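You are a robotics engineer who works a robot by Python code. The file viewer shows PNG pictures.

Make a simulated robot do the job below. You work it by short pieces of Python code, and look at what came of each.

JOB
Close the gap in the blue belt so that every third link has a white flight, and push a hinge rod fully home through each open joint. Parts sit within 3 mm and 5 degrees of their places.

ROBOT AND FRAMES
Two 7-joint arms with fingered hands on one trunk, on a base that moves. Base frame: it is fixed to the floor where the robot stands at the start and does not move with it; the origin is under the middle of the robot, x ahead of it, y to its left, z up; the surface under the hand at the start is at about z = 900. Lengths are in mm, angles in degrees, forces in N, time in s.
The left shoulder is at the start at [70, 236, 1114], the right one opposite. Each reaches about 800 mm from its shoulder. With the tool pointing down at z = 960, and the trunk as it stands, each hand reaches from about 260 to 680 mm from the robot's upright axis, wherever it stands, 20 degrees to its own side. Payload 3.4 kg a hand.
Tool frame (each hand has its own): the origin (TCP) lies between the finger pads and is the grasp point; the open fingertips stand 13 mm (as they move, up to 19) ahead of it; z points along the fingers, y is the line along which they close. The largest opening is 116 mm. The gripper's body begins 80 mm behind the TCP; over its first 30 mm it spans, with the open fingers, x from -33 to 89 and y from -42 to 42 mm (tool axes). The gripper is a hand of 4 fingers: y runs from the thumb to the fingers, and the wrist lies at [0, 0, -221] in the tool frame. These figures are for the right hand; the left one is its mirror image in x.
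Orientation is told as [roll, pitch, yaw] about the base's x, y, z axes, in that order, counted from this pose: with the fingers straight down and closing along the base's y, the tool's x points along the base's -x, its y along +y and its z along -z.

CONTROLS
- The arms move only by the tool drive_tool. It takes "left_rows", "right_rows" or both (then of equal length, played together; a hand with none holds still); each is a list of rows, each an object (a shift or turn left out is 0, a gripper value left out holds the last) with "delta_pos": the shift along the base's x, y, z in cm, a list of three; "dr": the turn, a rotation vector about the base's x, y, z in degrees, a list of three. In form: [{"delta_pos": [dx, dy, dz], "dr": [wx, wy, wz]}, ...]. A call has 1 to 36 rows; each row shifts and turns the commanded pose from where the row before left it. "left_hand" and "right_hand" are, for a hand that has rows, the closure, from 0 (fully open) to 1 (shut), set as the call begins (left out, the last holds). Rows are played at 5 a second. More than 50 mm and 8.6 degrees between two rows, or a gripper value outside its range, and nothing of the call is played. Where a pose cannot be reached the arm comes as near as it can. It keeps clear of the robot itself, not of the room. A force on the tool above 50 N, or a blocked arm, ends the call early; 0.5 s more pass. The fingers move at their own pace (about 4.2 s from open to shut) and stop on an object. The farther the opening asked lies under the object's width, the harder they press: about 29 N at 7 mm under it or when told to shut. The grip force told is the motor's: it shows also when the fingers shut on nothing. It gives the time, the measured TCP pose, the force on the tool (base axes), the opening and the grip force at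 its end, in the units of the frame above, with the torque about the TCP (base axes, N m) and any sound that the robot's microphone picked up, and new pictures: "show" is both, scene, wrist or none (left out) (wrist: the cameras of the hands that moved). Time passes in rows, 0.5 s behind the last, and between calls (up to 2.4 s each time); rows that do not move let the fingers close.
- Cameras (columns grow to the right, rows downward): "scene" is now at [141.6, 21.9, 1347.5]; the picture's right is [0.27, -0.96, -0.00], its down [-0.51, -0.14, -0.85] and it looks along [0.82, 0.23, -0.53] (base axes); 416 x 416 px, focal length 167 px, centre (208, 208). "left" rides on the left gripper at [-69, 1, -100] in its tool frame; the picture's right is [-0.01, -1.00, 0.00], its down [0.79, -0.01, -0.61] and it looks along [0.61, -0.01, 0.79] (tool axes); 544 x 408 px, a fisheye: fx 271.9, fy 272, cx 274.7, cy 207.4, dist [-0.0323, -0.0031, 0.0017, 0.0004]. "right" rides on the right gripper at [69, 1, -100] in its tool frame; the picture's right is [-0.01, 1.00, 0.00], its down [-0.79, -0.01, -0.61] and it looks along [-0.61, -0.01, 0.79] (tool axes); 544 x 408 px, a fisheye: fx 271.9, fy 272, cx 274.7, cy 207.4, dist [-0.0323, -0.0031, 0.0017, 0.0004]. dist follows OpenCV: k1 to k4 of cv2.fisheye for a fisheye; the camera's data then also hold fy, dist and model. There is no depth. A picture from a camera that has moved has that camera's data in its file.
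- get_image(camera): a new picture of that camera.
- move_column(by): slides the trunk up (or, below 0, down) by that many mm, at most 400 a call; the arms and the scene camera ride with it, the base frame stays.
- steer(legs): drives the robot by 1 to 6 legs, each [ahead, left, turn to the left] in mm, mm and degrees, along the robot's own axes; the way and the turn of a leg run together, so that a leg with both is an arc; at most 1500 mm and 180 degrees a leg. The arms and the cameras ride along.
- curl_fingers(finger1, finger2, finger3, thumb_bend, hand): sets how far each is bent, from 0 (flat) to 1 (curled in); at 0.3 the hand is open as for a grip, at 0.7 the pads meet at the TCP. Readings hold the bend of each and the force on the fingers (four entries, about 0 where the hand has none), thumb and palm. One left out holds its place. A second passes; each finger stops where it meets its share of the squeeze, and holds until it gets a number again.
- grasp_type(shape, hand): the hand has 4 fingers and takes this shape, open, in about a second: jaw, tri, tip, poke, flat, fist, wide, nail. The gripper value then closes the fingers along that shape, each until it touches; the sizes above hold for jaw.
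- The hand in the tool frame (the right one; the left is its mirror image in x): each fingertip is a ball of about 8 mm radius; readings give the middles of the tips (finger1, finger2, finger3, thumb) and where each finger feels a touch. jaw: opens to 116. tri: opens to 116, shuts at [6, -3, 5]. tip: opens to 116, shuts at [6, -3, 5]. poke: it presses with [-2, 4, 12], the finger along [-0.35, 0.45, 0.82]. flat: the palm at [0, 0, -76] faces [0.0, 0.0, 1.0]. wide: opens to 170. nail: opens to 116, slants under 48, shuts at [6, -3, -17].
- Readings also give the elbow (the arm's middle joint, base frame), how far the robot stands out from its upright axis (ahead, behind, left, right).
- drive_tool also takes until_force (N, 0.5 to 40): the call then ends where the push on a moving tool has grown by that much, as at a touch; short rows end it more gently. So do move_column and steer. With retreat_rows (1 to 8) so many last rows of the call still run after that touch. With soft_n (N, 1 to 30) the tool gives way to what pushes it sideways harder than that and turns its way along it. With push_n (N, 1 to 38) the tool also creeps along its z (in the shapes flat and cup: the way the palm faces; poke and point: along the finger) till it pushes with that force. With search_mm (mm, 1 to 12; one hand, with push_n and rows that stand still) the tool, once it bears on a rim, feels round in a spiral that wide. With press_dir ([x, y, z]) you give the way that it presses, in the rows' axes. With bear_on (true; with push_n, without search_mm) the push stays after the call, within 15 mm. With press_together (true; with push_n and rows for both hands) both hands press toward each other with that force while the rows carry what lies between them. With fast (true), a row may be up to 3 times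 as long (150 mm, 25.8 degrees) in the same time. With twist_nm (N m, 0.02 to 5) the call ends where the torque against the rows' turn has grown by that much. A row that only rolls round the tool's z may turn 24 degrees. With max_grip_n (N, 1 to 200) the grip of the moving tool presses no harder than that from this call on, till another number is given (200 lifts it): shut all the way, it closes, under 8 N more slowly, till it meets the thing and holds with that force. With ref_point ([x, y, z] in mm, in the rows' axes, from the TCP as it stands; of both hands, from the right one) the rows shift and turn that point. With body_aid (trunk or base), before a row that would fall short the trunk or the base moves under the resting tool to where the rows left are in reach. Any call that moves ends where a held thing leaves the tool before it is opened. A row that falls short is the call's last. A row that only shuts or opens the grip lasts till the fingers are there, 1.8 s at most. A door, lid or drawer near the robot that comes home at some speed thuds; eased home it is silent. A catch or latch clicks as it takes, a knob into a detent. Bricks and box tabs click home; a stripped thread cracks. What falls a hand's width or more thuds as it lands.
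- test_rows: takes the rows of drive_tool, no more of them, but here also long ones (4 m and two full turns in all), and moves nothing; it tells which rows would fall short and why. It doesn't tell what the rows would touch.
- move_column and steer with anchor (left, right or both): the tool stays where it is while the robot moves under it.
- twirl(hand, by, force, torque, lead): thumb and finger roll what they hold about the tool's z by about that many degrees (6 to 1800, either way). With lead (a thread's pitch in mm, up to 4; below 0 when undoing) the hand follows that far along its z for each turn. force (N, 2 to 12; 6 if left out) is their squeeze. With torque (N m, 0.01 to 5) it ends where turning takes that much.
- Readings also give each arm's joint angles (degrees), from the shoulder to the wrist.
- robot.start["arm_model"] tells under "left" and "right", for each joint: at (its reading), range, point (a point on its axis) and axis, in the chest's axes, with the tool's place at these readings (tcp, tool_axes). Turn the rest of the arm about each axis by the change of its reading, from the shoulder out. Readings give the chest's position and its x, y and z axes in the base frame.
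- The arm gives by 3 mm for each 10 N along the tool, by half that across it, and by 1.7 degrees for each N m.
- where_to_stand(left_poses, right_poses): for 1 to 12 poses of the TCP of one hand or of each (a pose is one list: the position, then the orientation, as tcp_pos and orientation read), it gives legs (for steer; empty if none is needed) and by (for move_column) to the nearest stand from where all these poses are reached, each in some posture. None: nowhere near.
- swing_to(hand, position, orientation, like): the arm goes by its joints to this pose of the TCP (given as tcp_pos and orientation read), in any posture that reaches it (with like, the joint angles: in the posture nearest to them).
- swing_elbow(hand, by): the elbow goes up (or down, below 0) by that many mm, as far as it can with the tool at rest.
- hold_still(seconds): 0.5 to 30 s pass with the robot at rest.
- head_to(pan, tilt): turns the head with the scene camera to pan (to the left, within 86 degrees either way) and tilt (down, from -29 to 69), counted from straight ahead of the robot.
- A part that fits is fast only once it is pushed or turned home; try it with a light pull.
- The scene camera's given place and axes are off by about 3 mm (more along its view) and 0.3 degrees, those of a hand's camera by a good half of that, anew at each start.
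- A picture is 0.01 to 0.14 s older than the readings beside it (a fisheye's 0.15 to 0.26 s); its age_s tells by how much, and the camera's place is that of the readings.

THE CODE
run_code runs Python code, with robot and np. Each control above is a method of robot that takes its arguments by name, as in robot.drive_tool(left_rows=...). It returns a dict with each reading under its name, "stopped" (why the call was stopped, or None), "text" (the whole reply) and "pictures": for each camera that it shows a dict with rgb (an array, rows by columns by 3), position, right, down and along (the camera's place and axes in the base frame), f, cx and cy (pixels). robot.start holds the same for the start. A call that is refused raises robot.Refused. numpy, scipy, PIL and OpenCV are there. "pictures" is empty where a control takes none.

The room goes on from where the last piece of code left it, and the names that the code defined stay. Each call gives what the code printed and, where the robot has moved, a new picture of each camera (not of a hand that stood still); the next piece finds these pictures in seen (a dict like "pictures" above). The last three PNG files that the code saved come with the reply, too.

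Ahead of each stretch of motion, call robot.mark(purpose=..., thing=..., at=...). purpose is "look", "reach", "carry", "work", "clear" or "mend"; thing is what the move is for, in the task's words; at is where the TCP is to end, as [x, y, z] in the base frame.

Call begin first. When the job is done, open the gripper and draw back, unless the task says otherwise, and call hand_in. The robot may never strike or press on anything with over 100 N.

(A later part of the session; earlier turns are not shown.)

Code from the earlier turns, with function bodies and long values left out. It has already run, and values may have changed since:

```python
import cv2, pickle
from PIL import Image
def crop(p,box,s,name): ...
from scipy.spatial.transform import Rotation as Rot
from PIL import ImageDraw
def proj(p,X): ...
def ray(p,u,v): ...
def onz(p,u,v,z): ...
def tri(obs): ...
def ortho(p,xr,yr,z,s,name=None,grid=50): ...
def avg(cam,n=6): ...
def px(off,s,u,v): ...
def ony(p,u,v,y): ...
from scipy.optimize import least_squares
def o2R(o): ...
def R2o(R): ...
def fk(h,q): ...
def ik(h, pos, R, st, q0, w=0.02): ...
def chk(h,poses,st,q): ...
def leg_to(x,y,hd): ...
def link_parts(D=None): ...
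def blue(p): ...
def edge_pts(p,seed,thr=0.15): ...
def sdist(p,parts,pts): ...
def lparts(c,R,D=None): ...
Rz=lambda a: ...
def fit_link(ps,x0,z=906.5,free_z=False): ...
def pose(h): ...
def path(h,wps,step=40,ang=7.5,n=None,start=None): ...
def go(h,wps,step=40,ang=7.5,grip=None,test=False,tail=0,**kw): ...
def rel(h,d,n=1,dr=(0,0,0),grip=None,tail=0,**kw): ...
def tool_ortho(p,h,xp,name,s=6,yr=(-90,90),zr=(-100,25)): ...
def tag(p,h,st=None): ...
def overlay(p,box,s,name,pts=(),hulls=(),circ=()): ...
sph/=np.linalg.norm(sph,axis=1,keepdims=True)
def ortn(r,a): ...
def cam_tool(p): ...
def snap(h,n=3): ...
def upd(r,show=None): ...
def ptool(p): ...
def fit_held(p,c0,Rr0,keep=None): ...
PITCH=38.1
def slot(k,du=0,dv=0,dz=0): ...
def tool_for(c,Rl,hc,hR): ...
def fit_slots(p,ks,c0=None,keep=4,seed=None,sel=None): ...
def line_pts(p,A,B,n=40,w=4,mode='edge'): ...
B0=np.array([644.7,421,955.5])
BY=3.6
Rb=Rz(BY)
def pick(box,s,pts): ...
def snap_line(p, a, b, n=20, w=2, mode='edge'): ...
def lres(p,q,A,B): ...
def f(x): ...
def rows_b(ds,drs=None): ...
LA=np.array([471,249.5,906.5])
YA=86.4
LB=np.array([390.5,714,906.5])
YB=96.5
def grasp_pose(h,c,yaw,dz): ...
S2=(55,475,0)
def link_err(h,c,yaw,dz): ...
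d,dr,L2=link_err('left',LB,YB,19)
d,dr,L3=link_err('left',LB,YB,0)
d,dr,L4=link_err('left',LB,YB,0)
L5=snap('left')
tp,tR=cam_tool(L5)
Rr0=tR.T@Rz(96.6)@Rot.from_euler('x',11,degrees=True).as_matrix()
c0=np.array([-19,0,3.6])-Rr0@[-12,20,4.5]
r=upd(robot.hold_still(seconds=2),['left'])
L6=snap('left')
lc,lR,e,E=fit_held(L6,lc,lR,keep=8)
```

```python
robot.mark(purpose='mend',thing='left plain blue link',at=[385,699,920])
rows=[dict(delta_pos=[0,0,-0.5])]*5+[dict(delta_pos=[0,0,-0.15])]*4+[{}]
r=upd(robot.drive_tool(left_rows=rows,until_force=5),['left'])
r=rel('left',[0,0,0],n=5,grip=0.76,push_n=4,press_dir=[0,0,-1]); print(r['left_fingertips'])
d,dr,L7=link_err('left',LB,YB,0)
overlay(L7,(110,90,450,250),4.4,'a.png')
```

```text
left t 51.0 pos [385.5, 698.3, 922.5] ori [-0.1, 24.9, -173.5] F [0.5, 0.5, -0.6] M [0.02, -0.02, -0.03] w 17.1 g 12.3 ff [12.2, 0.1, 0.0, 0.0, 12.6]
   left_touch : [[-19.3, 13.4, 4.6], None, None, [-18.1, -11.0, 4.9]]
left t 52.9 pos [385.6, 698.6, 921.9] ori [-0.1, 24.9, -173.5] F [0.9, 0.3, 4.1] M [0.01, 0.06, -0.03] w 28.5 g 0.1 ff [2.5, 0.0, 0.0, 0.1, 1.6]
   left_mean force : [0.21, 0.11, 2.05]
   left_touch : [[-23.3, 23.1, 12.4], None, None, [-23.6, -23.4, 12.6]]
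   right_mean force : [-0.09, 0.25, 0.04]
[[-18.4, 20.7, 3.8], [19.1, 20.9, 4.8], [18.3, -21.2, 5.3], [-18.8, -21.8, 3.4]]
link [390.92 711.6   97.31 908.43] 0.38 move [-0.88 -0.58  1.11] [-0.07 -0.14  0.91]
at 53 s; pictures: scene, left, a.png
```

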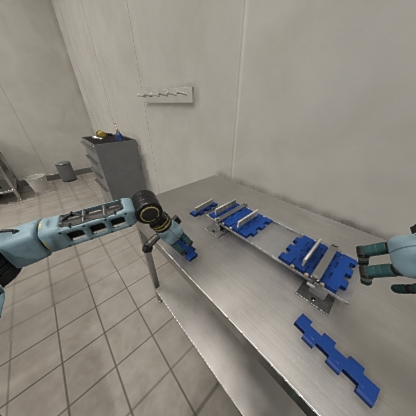

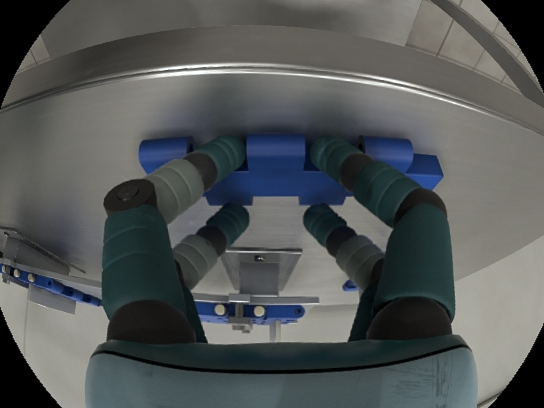

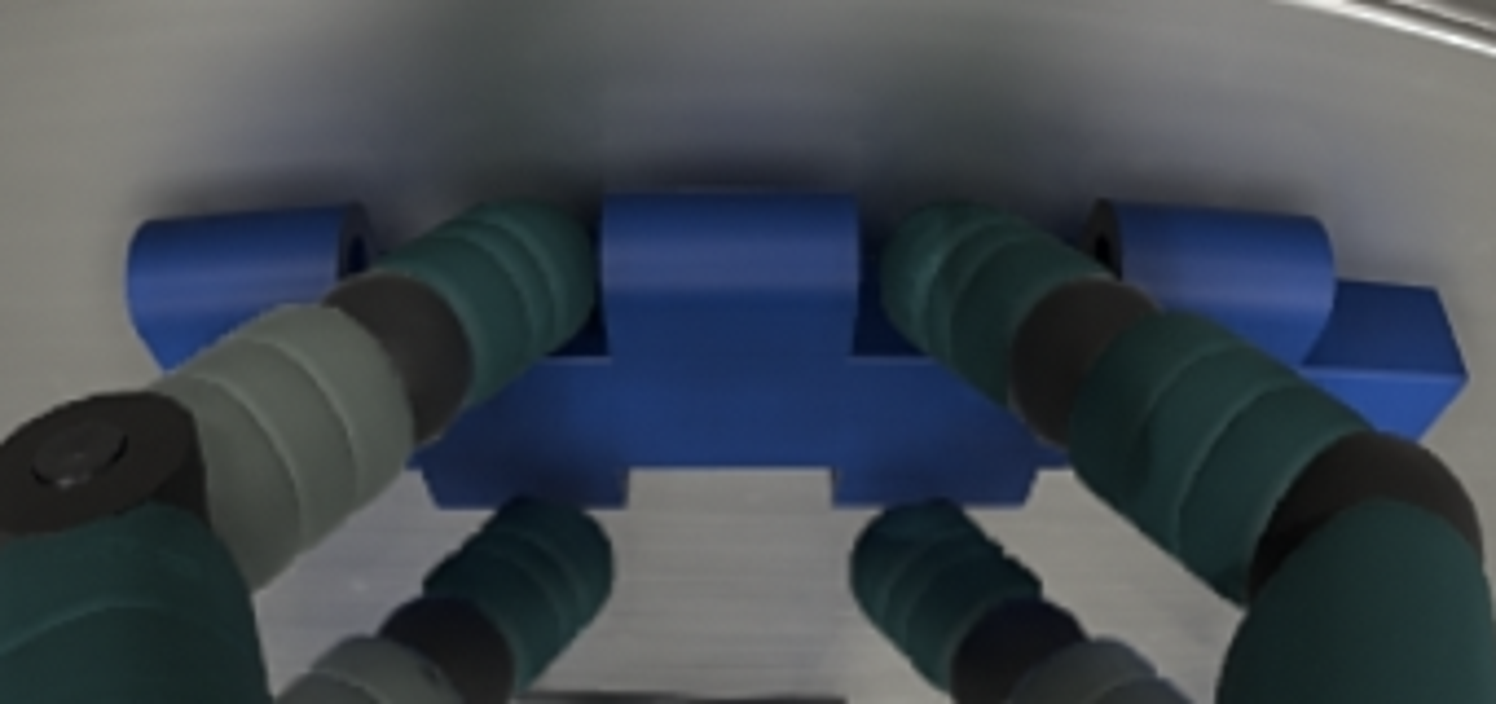

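```python
r=rel('left',[0,-0.5,0],n=1,grip=0.89,tail=5,max_grip_n=27); print(r['left_fingertips'])
robot.mark(purpose='carry',thing='left plain blue link',at=[630,465,972])
r=rel('left',[0,0,30],n=3,tail=1)
L5=snap('left'); tp,tR=cam_tool(L5)
Rr0=tR.T@Rz(96.8); c0=np.array([-19,0,3.6])-Rr0@[-12.3,20.3,2]
lc,lR,e,E=fit_held(L5,c0,Rr0,keep=14)
print(lc,e,Rot.from_matrix(tR@lR).as_euler('xyz',degrees=True),lR.T@([-19,0,3.6]-lc))
overlay(ptool(L5),(110,90,450,250),4.4,'a.png',pts=E,hulls=lparts(lc,lR)[6:])
```

```text
left t 55.3 pos [385.3, 698.3, 921.6] ori [0.0, 24.8, -173.5] F [0.8, 0.8, 3.9] M [-0.07, 0.07, -0.03] w 17.5 g 20.2 ff [25.6, 0.0, 0.0, 0.0, 22.5]
   left_mean force : [0.34, 0.45, 2.16]
   left_touch : [[-19.1, 12.8, 5.6], None, None, [-17.3, -11.4, 3.8]]
   right_mean force : [-0.13, 0.07, 0.05]
[[-18.5, 16.8, 4.4], [19.0, 5.1, 1.1], [19.0, -4.7, 0.6], [-18.3, -15.9, 3.8]]
left t 56.6 pos [386.2, 696.6, 951.8] ori [0.0, 24.8, -173.5] F [0.2, -0.1, -0.4] M [0.0, -0.01, -0.04] w 16.9 g 16.5 ff [19.7, 0.0, 0.1, 0.0, 19.8]
   left_touch : [[-19.3, 12.3, 3.4], None, None, [-19.0, -11.2, 3.9]]
[ -1.77586629 -12.75154158  11.36243058] 0.24698065107043732 [-1.30839854 -0.15298123 96.62674253] [-12.69225773  18.93001328   0.29851966]
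at 57 s; pictures: scene, left, a.png
```

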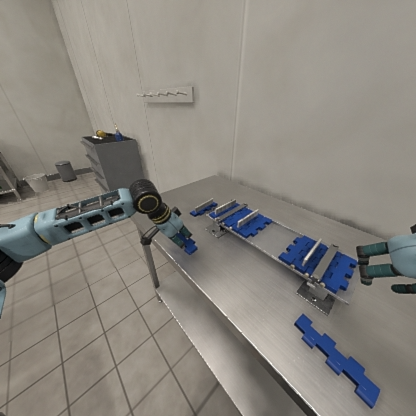

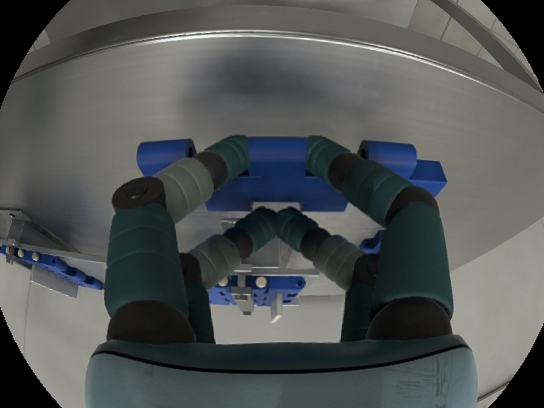

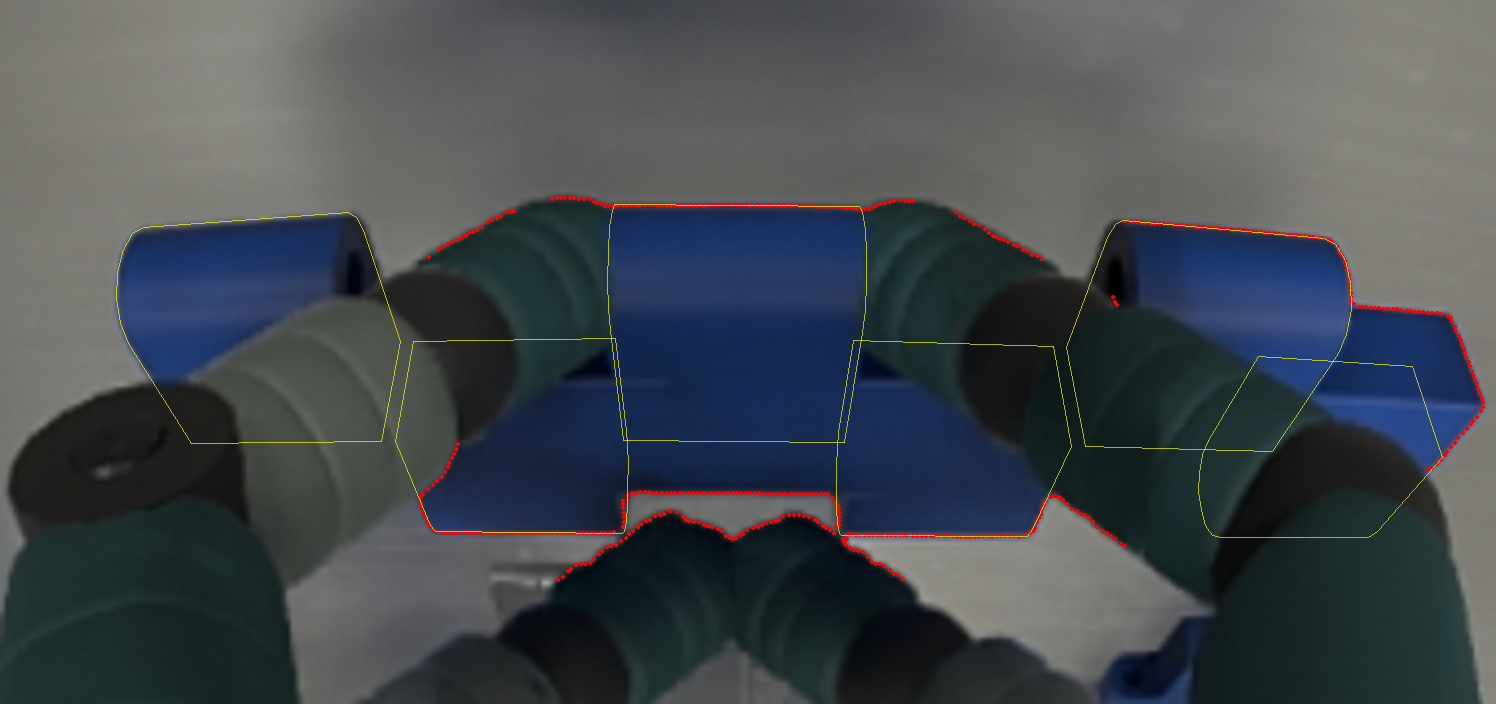

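```python
r=rel('left',[10,-15,125],n=4,dr=(0,0,-12))
r=upd(robot.steer(legs=[leg_to(*S2)]),['left','right']); print(r['robot x, y, heading'],r['left_joint angles'],r['right_joint angles'])
L8=snap('left')
c_,R_,e,E=fit_held(L8,lc,lR,keep=5); print(c_-lc,e,np.degrees(Rot.from_matrix(R_@lR.T).as_rotvec()))
Rl1=Rz(BY)
go('left',[tool_for(slot(1,0,20,125),Rl1,lc,lR),tool_for(slot(1,-3,25,15),Rl1,lc,lR),tool_for(slot(1,0,-3,0),Rl1,lc,lR)],test=True)
d,dr,R11=link_err('right',LA,YA,19)
go('right',[grasp_pose('right',LA,YA,-2)],test=True)
```

```text
left t 58.0 pos [395.1, 680.2, 1076.7] ori [-0.3, 25.1, 174.3] F [-0.2, 0.3, -0.4] M [-0.03, 0.03, 0.01] w 16.8 g 17.0 ff [20.5, 0.0, 0.1, 0.0, 20.5]
   left_touch : [[-18.4, 11.9, 3.6], None, None, [-19.6, -11.6, 4.5]]
left t 60.5 pos [584.7, 696.2, 1075.2] ori [-0.4, 24.9, 139.9] F [-0.4, 0.6, -1.3] M [-0.01, 0.04, 0.04] w 16.8 g 16.8 ff [20.8, 0.0, 0.0, 0.0, 20.3]
right t 60.5 pos [490.2, 248.5, 1070.1] ori [0.3, -25.0, -3.0] F [-0.2, -0.2, 0.3] M [0.01, 0.01, -0.02] w 30.7 g 0.1 ff [0.0, 0.0, 0.0, 0.1, 0.1]
   left_touch : [[-18.2, 13.4, 4.3], None, None, [-18.3, -11.5, 3.7]]
[58.5, 478.7, 1.0] [99.5, 56.0, -73.1, 98.9, 97.3, -88.6, -85.7] [140.3, 67.2, -110.6, 128.4, 98.4, -87.5, -27.2]
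[ 0.01770912  0.1599265  -0.25920028] 0.12984569540435587 [ 0.5763067   0.18736888 -0.28765786]
11 every row is in reach
left fingertips at the last pose, as now bent (base frame): [[610.0, 474.0, 956.0], [624.0, 441.0, 974.0], [634.0, 442.0, 974.0], [643.0, 476.0, 956.0]]
link [471.1  248.9   86.37 905.24] 0.13 move [ -24.52  -10.27 -130.85] [-0.05 -0.02 -0.48]
4 every row is in reach
right fingertips at the last pose, as now bent (base frame): [[449.0, 261.0, 909.0], [482.0, 259.0, 926.0], [480.0, 213.0, 925.0], [446.0, 215.0, 910.0]]
at 60 s; pictures: scene, right, left
```

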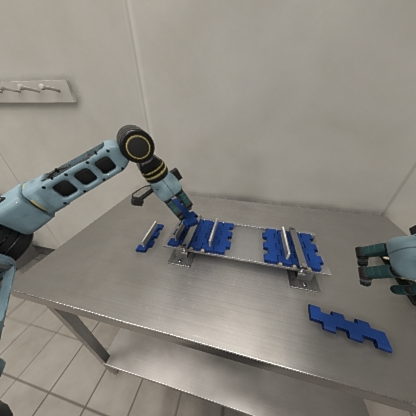

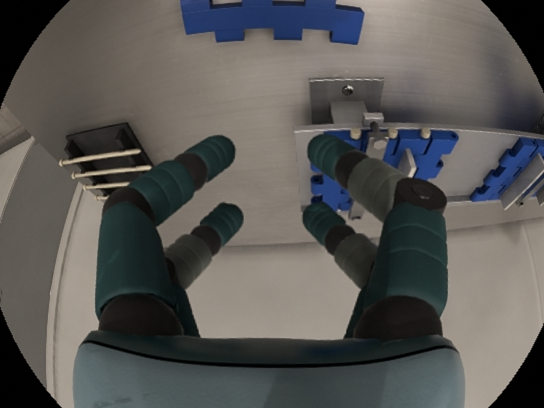

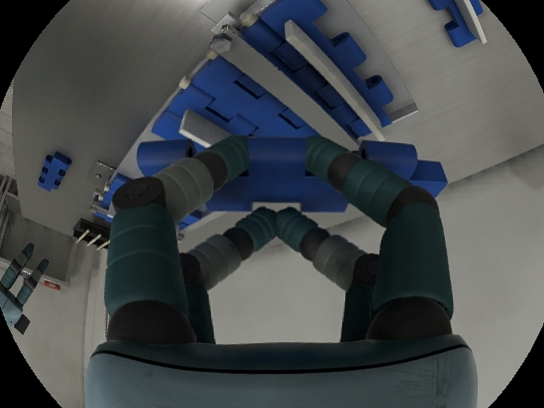

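```python
lc,lR=c_,R_
r=go('left',[tool_for(slot(1,0,2,105),Rl1,lc,lR)],step=35,ang=7,tail=1)
L9=snap('left'); tp,tR=cam_tool(L9)
x,e,E=fit_slots(L9,[0],keep=6,seed=proj(L9,[slot(0,-12,20,7)]),sel=lambda E:E[:,1]<133); print(Rb.T@x[:3],x[3],e,len(E))
off=Rb.T@(tp+tR@lc-slot(1)-x[:3]); print(off,Rot.from_matrix(tR@lR).as_euler('xyz',degrees=True))
overlay(L9,(120,60,440,230),4.6,'a.png',pts=E)
```

```text
left t 63.3 pos [628.5, 465.8, 1071.3] ori [0.6, 23.4, 93.2] F [0.0, 0.7, -0.5] M [0.0, 0.0, 0.03] w 16.8 g 16.9 ff [20.6, 0.1, 0.1, 0.1, 20.7]
   left_touch : [[-19.0, 13.0, 4.4], None, None, [-18.9, -12.0, 4.3]]
[-0.51234333  1.90726281  2.3249185 ] 0.00784176473079881 0.13011121925535463 271
[  0.80935928   1.57270752 103.52231239] [-0.04159951  0.0136842   3.59021166]
at 63 s; pictures: scene, left, a.png
```

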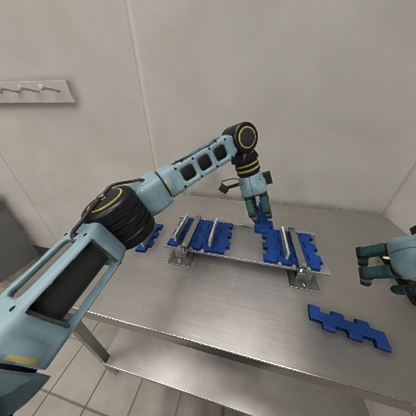

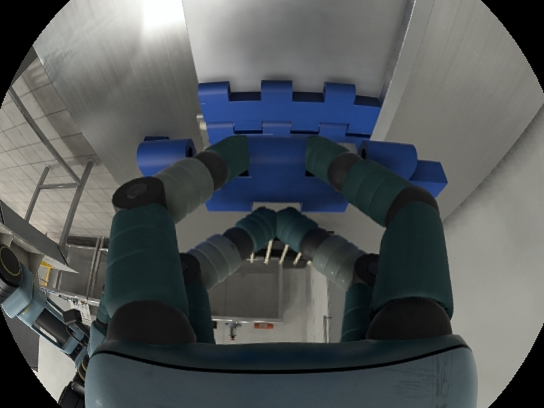

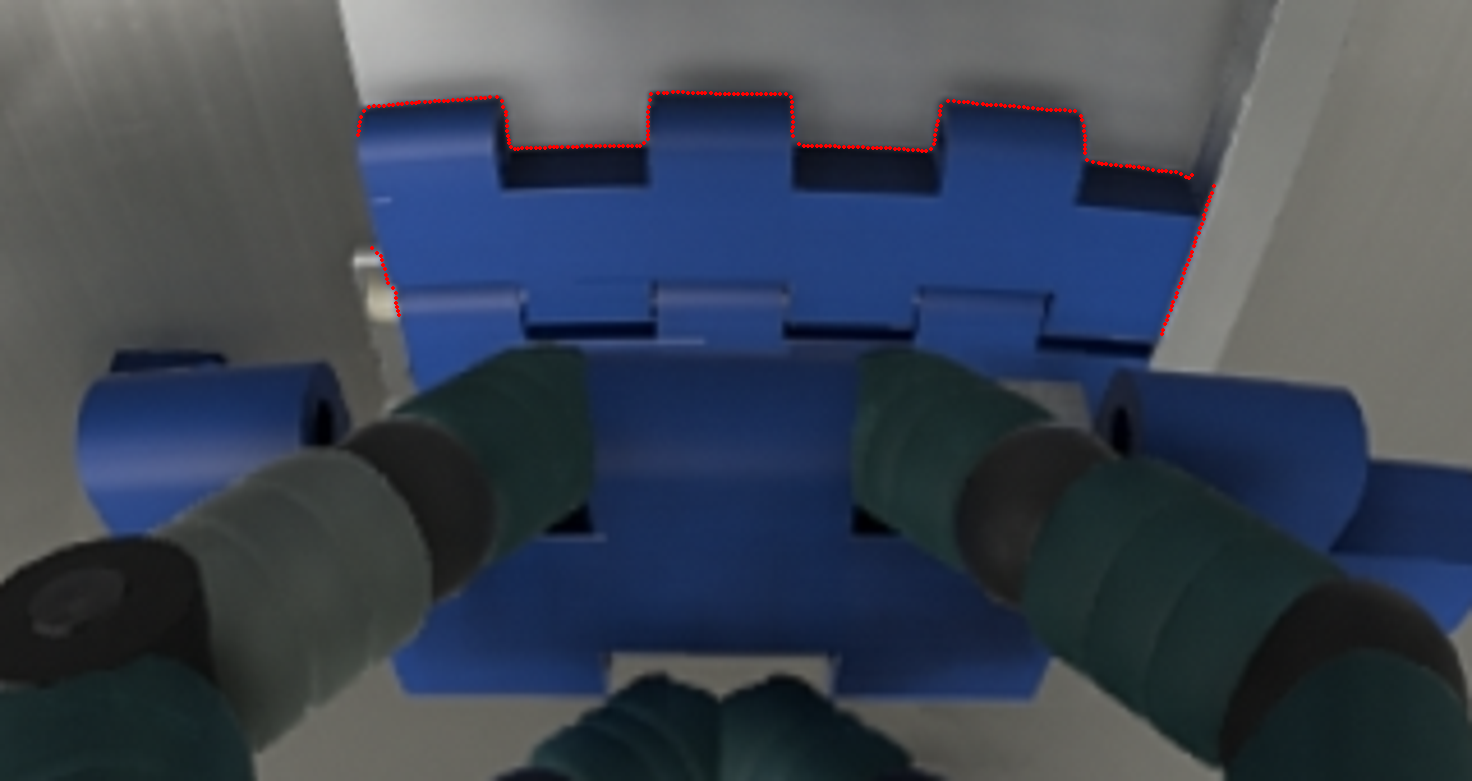

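```python
p0,Rr=pose('left'); W=lambda o:(p0+Rb@(np.array(o)-off),Rr)
r=go('left',[W((-2,18,20))],step=22)
r=upd(robot.drive_tool(left_rows=rows_b([(0.2,-0.5,-5),(0.2,-0.5,-5),(0.4,-0.5,-4),(0.4,-0.5,-3),(0,0,0)]),until_force=5),['left'])
L10=snap('left'); tp,tR=cam_tool(L10); cw=tp+tR@lc
overlay(L10,(170,170,390,270),7,'a.png',hulls=lparts(cw-Rb@[-0.8,16+PITCH,3],Rb)[6:]); overlay(L10,(30,0,520,260),3,'b.png')
```

```text
left t 64.6 pos [624.0, 481.3, 989.7] ori [0.6, 23.4, 93.2] F [0.8, 0.9, -0.5] M [0.0, 0.02, 0.02] w 16.8 g 16.9 ff [20.5, 0.1, 0.0, 0.1, 20.8]
   left_touch : [[-18.7, 13.0, 4.4], None, None, [-19.0, -12.2, 3.2]]
left t 65.8 pos [626.2, 480.3, 971.5] ori [0.6, 23.4, 93.2] F [0.4, -0.4, -0.9] M [0.01, 0.03, -0.01] w 16.8 g 16.9 ff [20.5, 0.1, 0.0, 0.1, 20.7]
   left_touch : [[-18.6, 12.7, 4.4], None, None, [-18.4, -11.7, 3.8]]
at 66 s; pictures: scene, left, a.png, b.png
```

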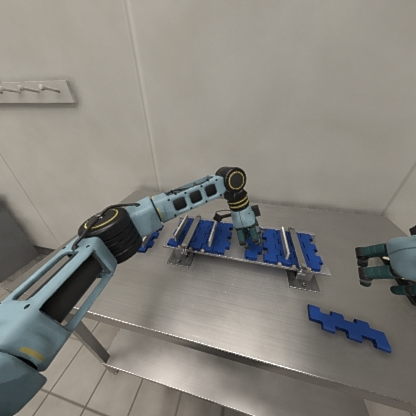

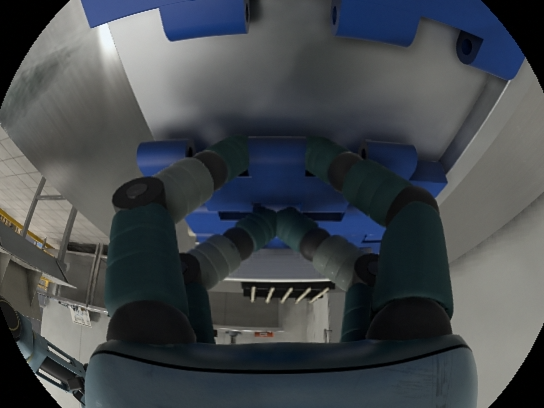

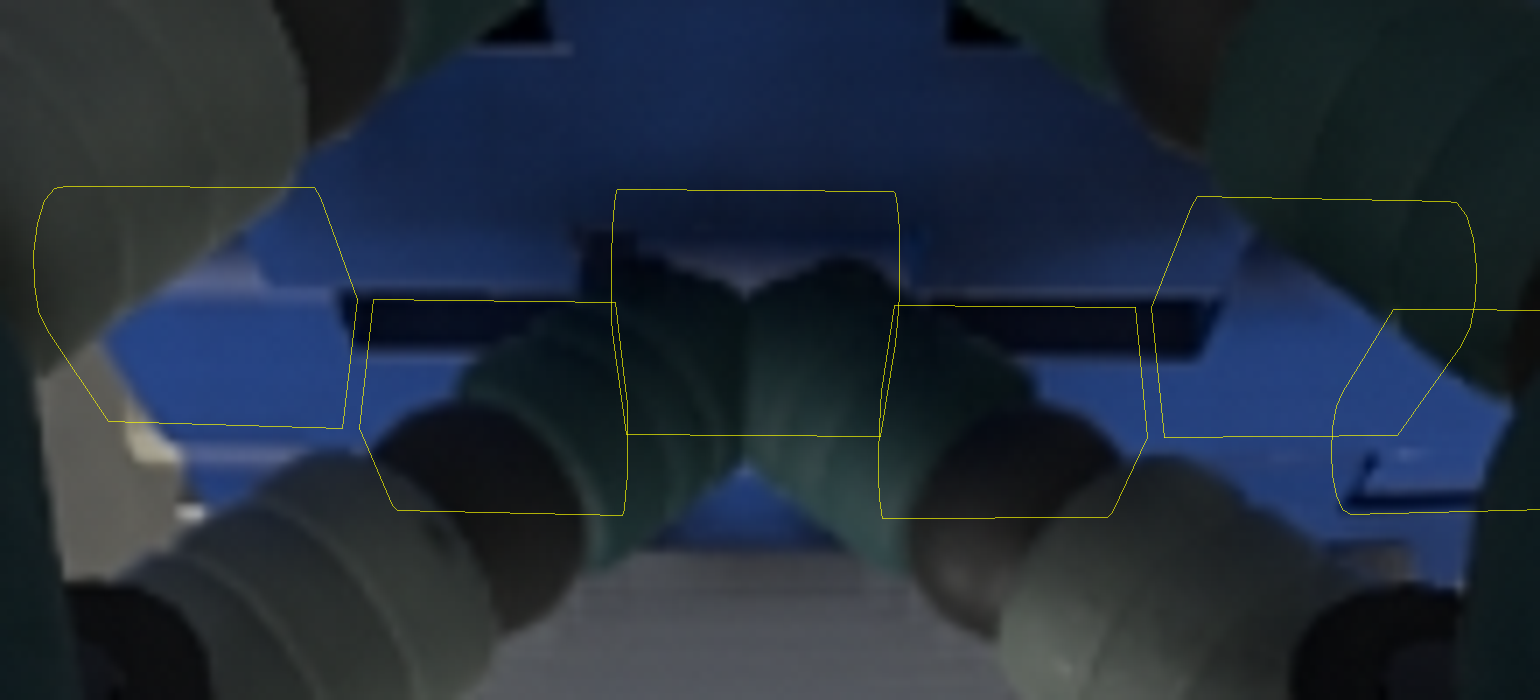

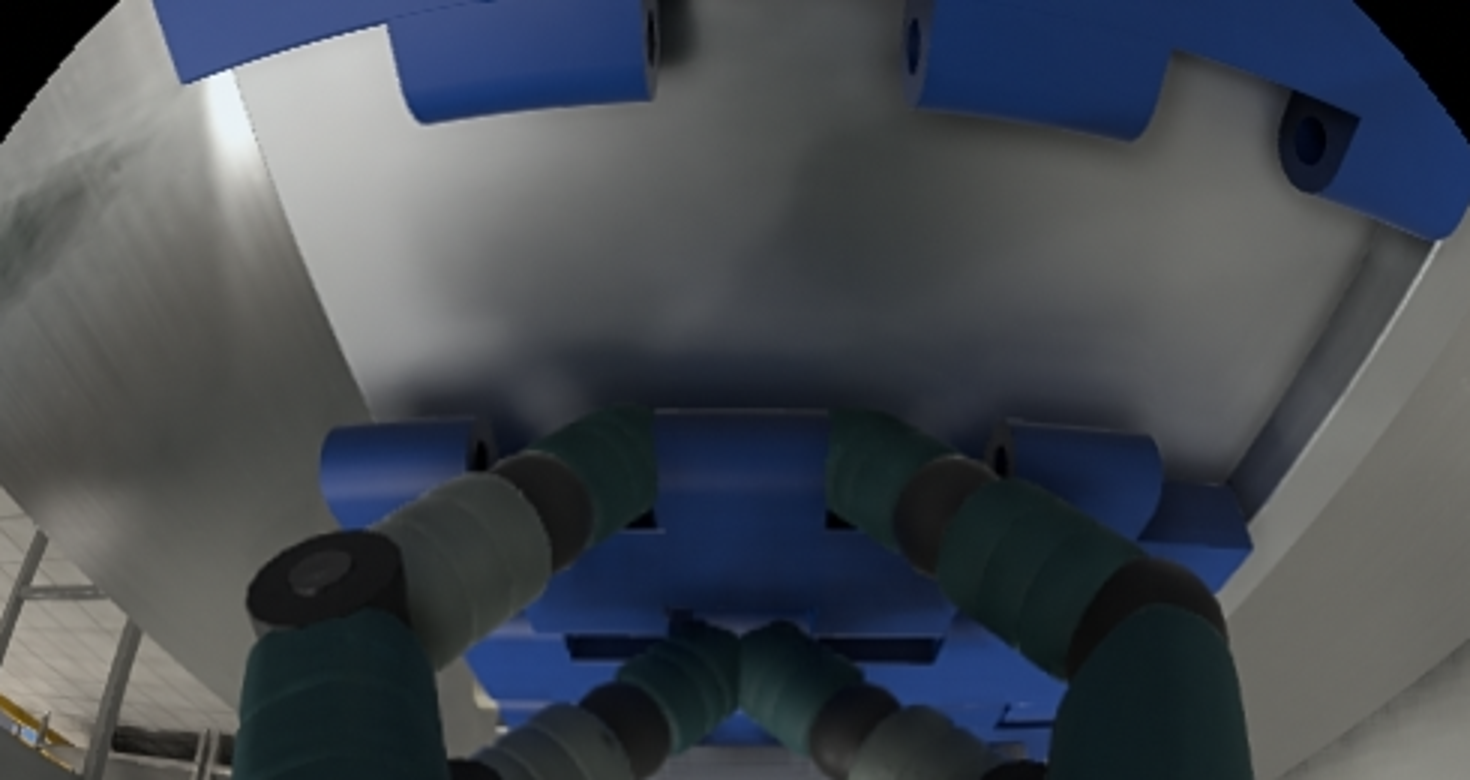

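```python
def fit_pts(p,c,pts,uv,fixz=None):
    def f(x):
        r_=(proj(p,c+(np.array(pts)+x)@Rb.T)-uv).ravel()
        return r_ if fixz is None else np.r_[r_,100*(x[2]-fixz)]
    s=least_squares(f,np.zeros(3)); return s.x,s.fun.round(2)
x,res=fit_pts(L10,slot(0),[(-51.35,11.2,6.9),(26.1,11.2,6.9)],pick((170,170),7,[(355,351),(1197,358)])); print(Rb.T@(cw-slot(1))-x,res)
x4,e,E=fit_slots(L10,[4],c0=B0+Rb@x,keep=14,seed=[(200,15),(380,20)]); print(Rb.T@(cw-slot(1)-x4[:3])-x,x4[3],e)
```

```text
[-2.85735148 19.9255916   7.63030689] [ 0.   -0.11 -0.    0.11]
[-4.23785102 15.47685325  5.21314145] 0.009421481657396855 0.3308863106793716
at 66 s; pictures: none, as the robot has not moved
```

```python
r=upd(robot.drive_tool(left_rows=rows_b([(2.6,0,-1.5),(0,-1,-0.8)]+[(0,-3,0)]*4+[(0,-1,0)]*3+[(0,0,0)]*2),until_force=4),['left'])
L11=snap('left'); tp,tR=cam_tool(L11); cw=tp+tR@lc
overlay(L11,(170,170,390,270),7,'a.png'); overlay(L11,(30,0,520,260),3,'b.png')
```

```text
STOPPED: stopped in row 4 (left hand): the force on the tool changed by as much as was asked; the commanded pose now lies on the row's line, as far along as the tool got
left t 67.2 pos [627.7, 477.1, 971.9] ori [0.5, 23.3, 93.1] F [0.6, -0.6, 2.4] M [0.03, -0.03, 0.01] w 16.4 g 16.7 ff [20.6, 0.0, 0.0, 0.0, 23.2]
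   left_touch : [[-18.9, 12.5, 3.9], None, None, [-18.6, -12.2, 5.1]]
at 67 s; pictures: scene, a.png, b.png
```

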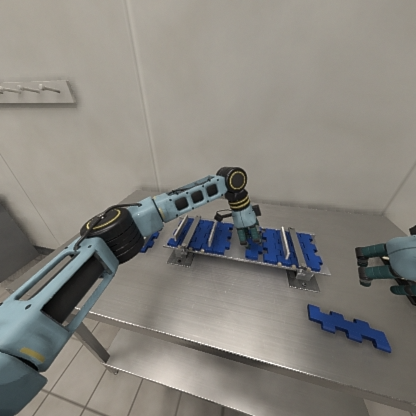

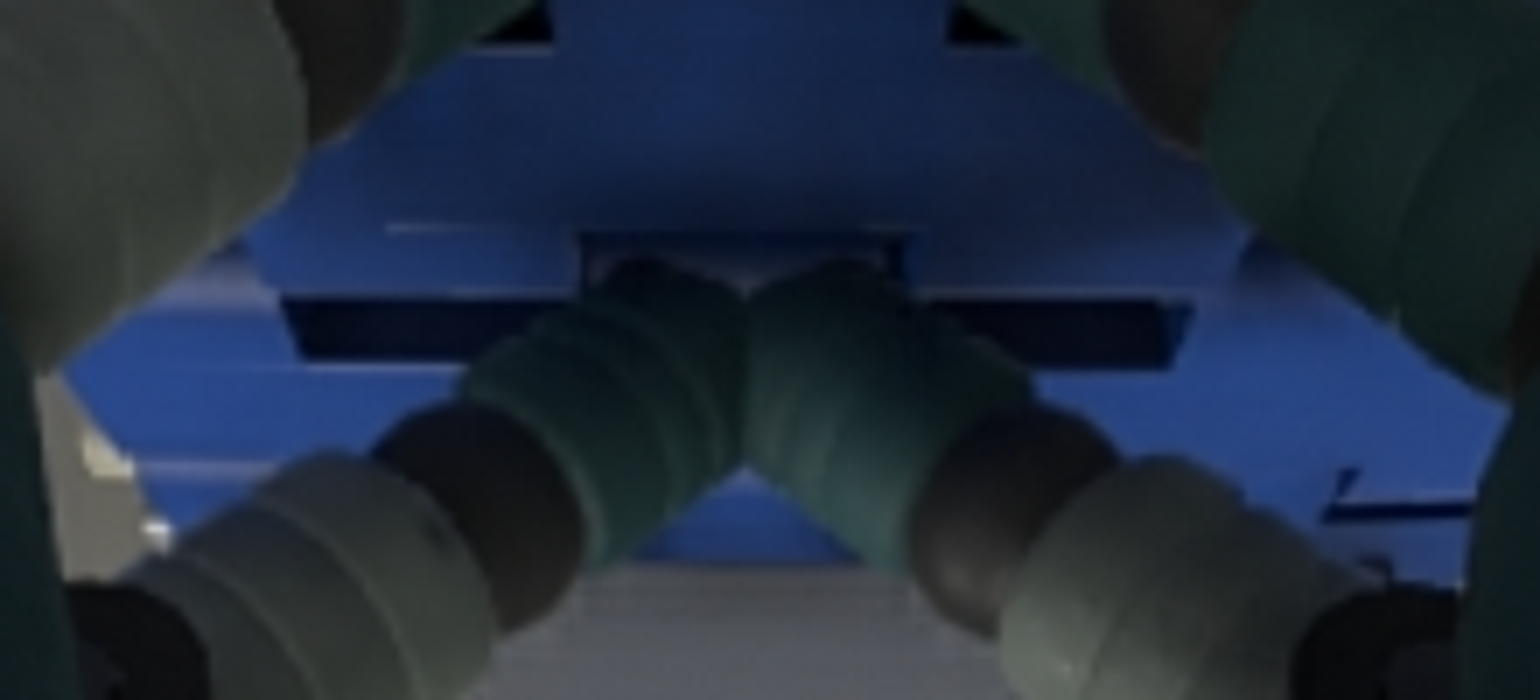

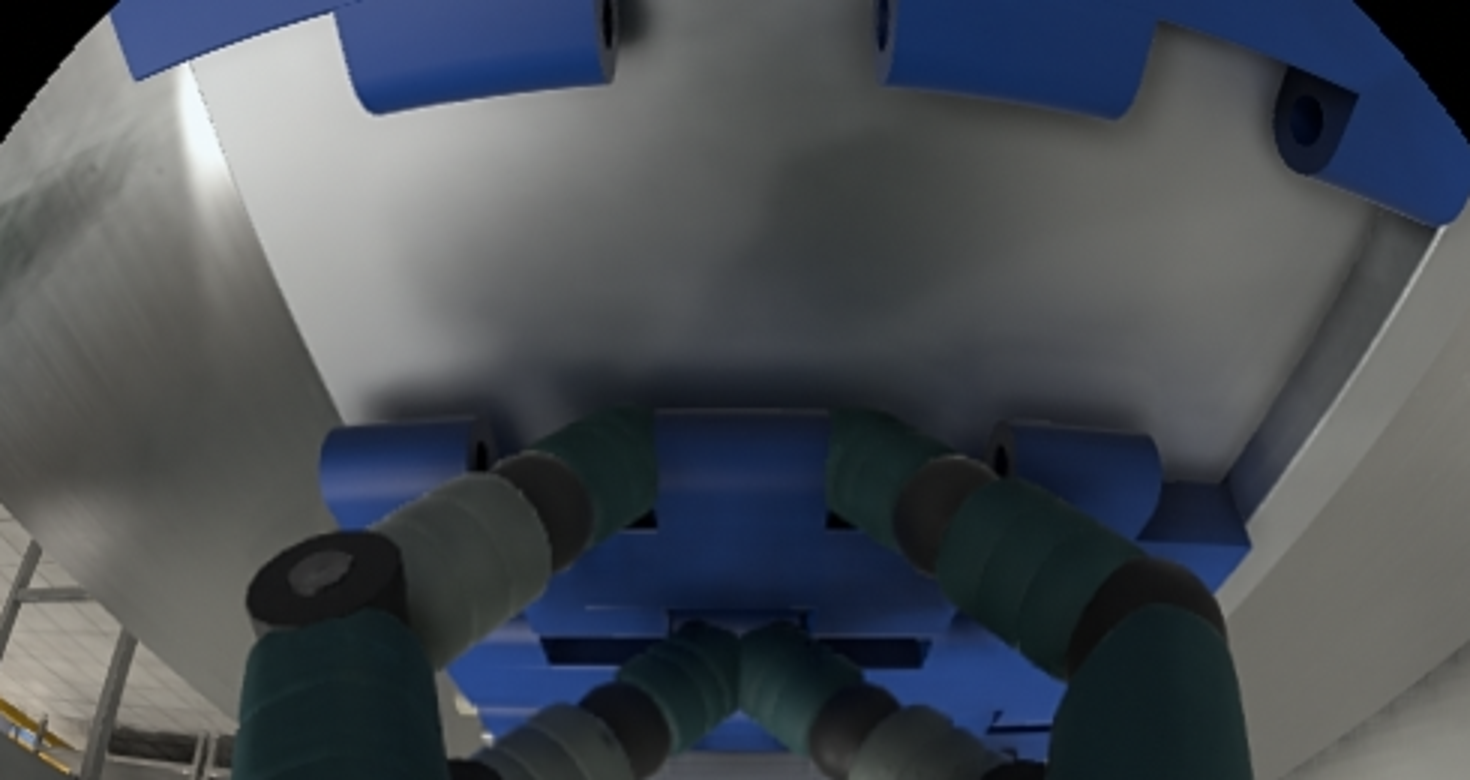

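```python
x4b,e,E=fit_slots(L11,[4],c0=B0+(cw-slot(1))-Rb@[-1,13,2.5],keep=14,seed=[(190,15),(370,20)]); o4=np.array([-1,13,2.5])-Rb.T@x4b[:3]; print(o4,x4b[3],e)
x,res=fit_pts(L11,slot(0),[(-51.35,11.2,6.9),(26.1,11.2,6.9)],pick((170,170),7,[(303,362),(1172,369)]),fixz=(cw-slot(1))[2]-o4[2]); off=Rb.T@(cw-slot(1))-x; print(off,res)
n_=off[1]
r=upd(robot.drive_tool(left_rows=rows_b([(0,-1,0.7)]+[(0,-(n_-3)/4,0)]*4+[(0,-1,0)]*3+[(0,0,0)]*2),until_force=5.5),['left'])
L12=snap('left'); tp,tR=cam_tool(L12); cw=tp+tR@lc
overlay(L12,(170,170,390,270),7,'a.png'); overlay(L12,(30,0,520,260),3,'b.png')
```

```text
[-0.42976009 12.12593205  2.47334008] -0.0307562113143988 0.38695880309747643
[ 0.7652498  12.54202836  2.47355246] [-1.27  0.51  1.25  0.65 -0.02]
left t 69.3 pos [627.8, 465.1, 970.2] ori [0.5, 23.1, 93.0] F [-0.3, 1.7, 5.2] M [0.1, -0.07, -0.02] w 16.3 g 16.1 ff [21.8, 0.0, 0.1, 0.0, 24.3]
   left_mean force : [0.0, 1.46, 4.15]
   left_touch : [[-18.8, 13.3, 5.2], None, None, [-18.8, -12.8, 5.3]]
   right_mean force : [0.12, 0.22, -0.09]
at 69 s; pictures: scene, left, a.png, b.png
```

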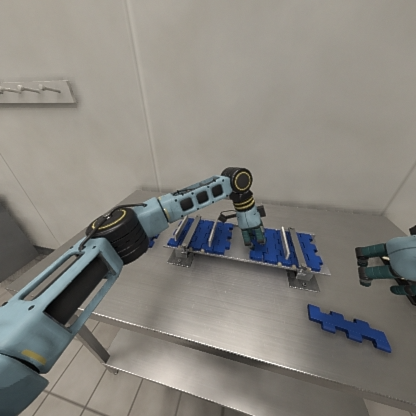

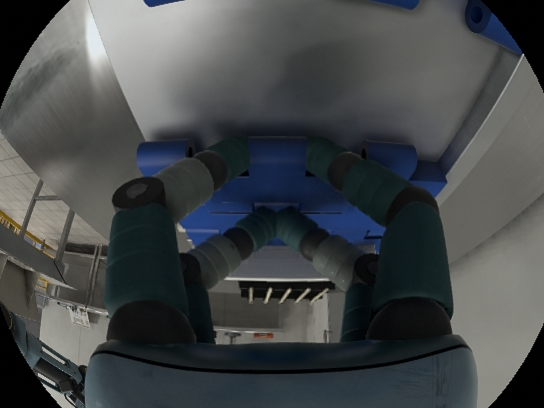

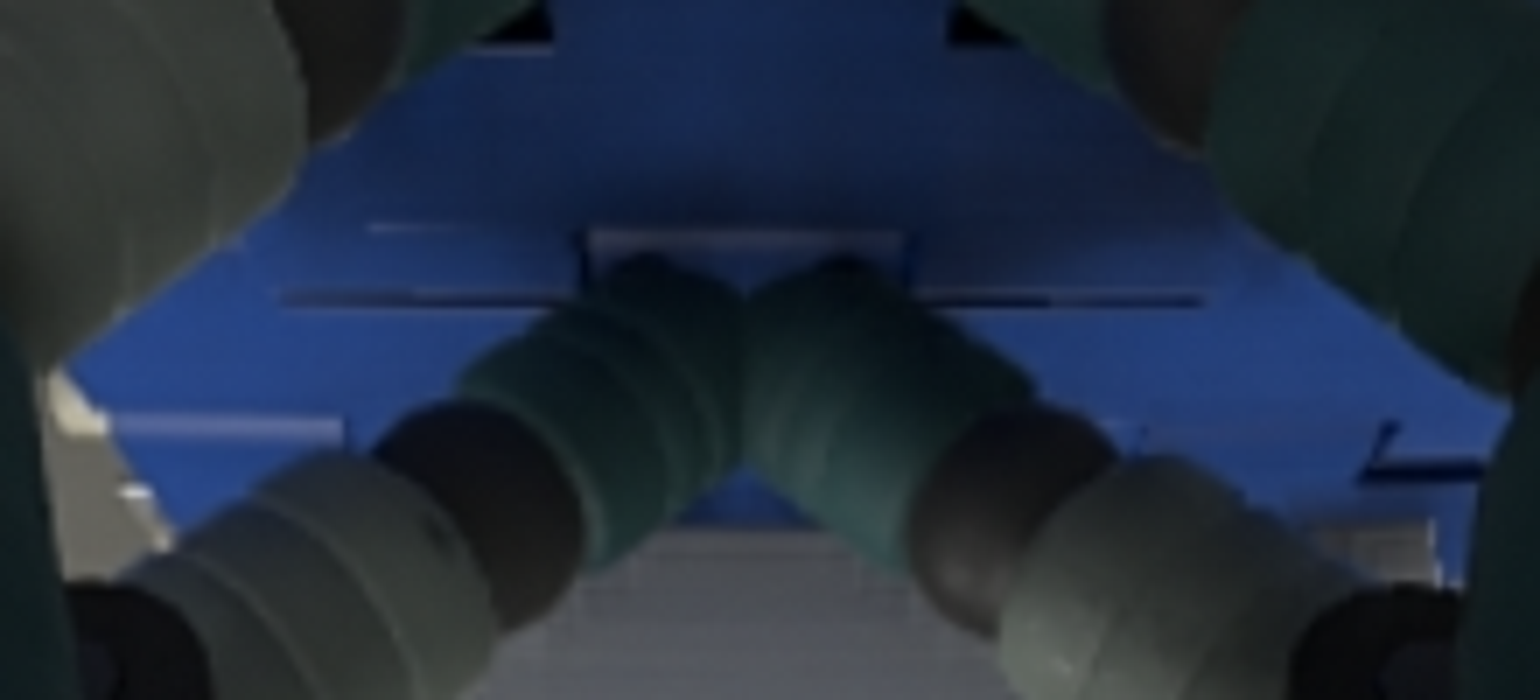

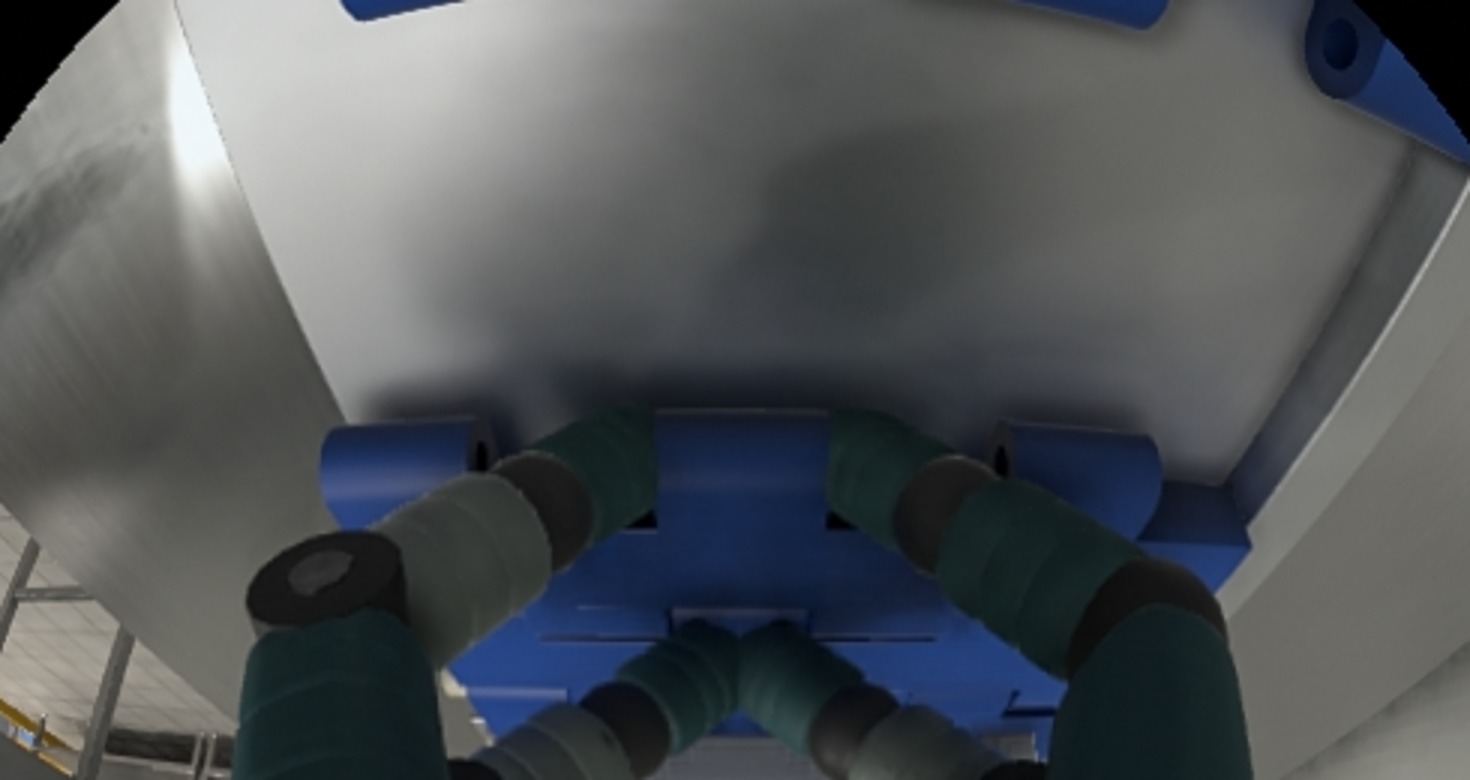

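```python
x4b,e,E=fit_slots(L12,[4],c0=B0+(cw-slot(1))-Rb@[-0.4,1,2.3],keep=8,seed=[(160,2),(400,3),(500,25)]); o4=np.array([-0.4,1,2.3])-Rb.T@x4b[:3]; print(o4,x4b[3],e,len(E))
x,res=fit_pts(L12,slot(0),[(-51.35,11.2,6.9),(26.1,11.2,6.9)],pick((170,170),7,[(280,306),(1203,311)]),fixz=(cw-slot(1))[2]-2.3); off=Rb.T@(cw-slot(1))-x; print(off,res)
for p,a in ((L11,[(740,566),(1400,518)]),(L12,[(740,529),(1420,480)])):
    tp,tR=cam_tool(p); c=tp+tR@lc
    print([(Rb.T@(onz(p,*px((170,170),7,*b),c[2]+6.9-2.35)-c)).round(1) for b in a])
```

```text
[-0.91172774  1.17304458  3.32519208] 0.1520774941522524 0.3567935106784965 119
[0.32395914 1.49574565 2.3002375 ] [-1.34  0.36  1.32  0.84 -0.02]
[array([-13.2, -87. ,   4.5]), array([ 57.2, -74.4,   4.5])]
[array([-13.1, -75.6,   4.5]), array([ 56.1, -63.7,   4.5])]
at 69 s; pictures: none, as the robot has not moved
```

```python
r=upd(robot.drive_tool(left_rows=rows_b([(0,-0.9,0.4)]*2),until_force=7),['left'])
robot.mark(purpose='clear',thing='plain blue link',at=[626,485,1066])
r=rel('left',[0,0,0.3],n=1,grip=0.74,tail=7); print(r['left_fingertips'])
p0,Rr=pose('left')
r=go('left',[(p0+[0,2,18],Rr),(p0+Rb@[0,20,95],Rr)],step=18,tail=1)
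L13=snap('left')
x,e,E=fit_slots(L13,[1],keep=6,seed=proj(L13,[slot(1,-12,5,7)]),sel=lambda E:E[:,1]<110); print(Rb.T@x[:3],x[3],e,len(E))
def bortho(p,c,ur,vr,w,s,name,lines=()):
    us=np.arange(ur[1],ur[0],-1/s); vs=np.arange(vr[1],vr[0],-1/s); V,U=np.meshgrid(vs,us)
    uv=proj(p,np.stack([U,V,np.full_like(U,w)],-1)@Rb.T+c).astype(np.float32)
    im=cv2.remap(p['rgb'],uv[...,0],uv[...,1],cv2.INTER_CUBIC); im=(255*(im/255.)**0.7).astype(np.uint8)
    I=Image.fromarray(im); D=ImageDraw.Draw(I,'RGBA')
    for v in lines: D.line([((vr[1]-v)*s,0),((vr[1]-v)*s,I.height)],fill=(255,255,0,110))
    I.save(name)
bortho(L13,slot(1)+x[:3],(-90,90),(-80,40),6.9,6,'a.png',lines=[11.2,11.2-38.1,11.2-76.2])
```

```text
left t 70.3 pos [629.7, 463.5, 971.8] ori [0.4, 23.1, 93.1] F [0.5, 0.3, 2.3] M [0.04, 0.01, 0.04] w 16.4 g 16.3 ff [20.7, 0.1, 0.1, 0.0, 22.9]
   left_touch : [[-19.2, 13.0, 4.0], None, None, [-18.9, -13.0, 4.9]]
left t 72.7 pos [629.3, 462.6, 972.3] ori [0.3, 23.1, 93.1] F [-1.4, 3.0, 3.3] M [0.09, -0.06, 0.06] w 29.6 g 0.0 ff [0.1, 0.0, 0.0, 0.0, 5.6]
   left_mean force : [-0.96, 1.57, 2.46]
   left_touch : [None, None, None, [-19.7, -24.9, 13.9]]
   right_mean force : [0.38, 0.14, -0.24]
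[[-18.8, 23.1, 4.5], [19.1, 23.0, 5.4], [19.3, -23.0, 5.0], [-19.2, -23.0, 5.0]]
left t 74.4 pos [627.6, 482.1, 1067.6] ori [0.5, 23.4, 93.2] F [0.4, -0.6, 0.8] M [-0.02, -0.02, -0.02] w 31.2 g 0.0 ff [0.0, 0.1, 0.0, 0.1, 0.1]
[1.03185497 0.73956191 2.75023485] -0.018420995602258555 0.09812275965611406 269
at 74 s; pictures: scene, left, a.png
```

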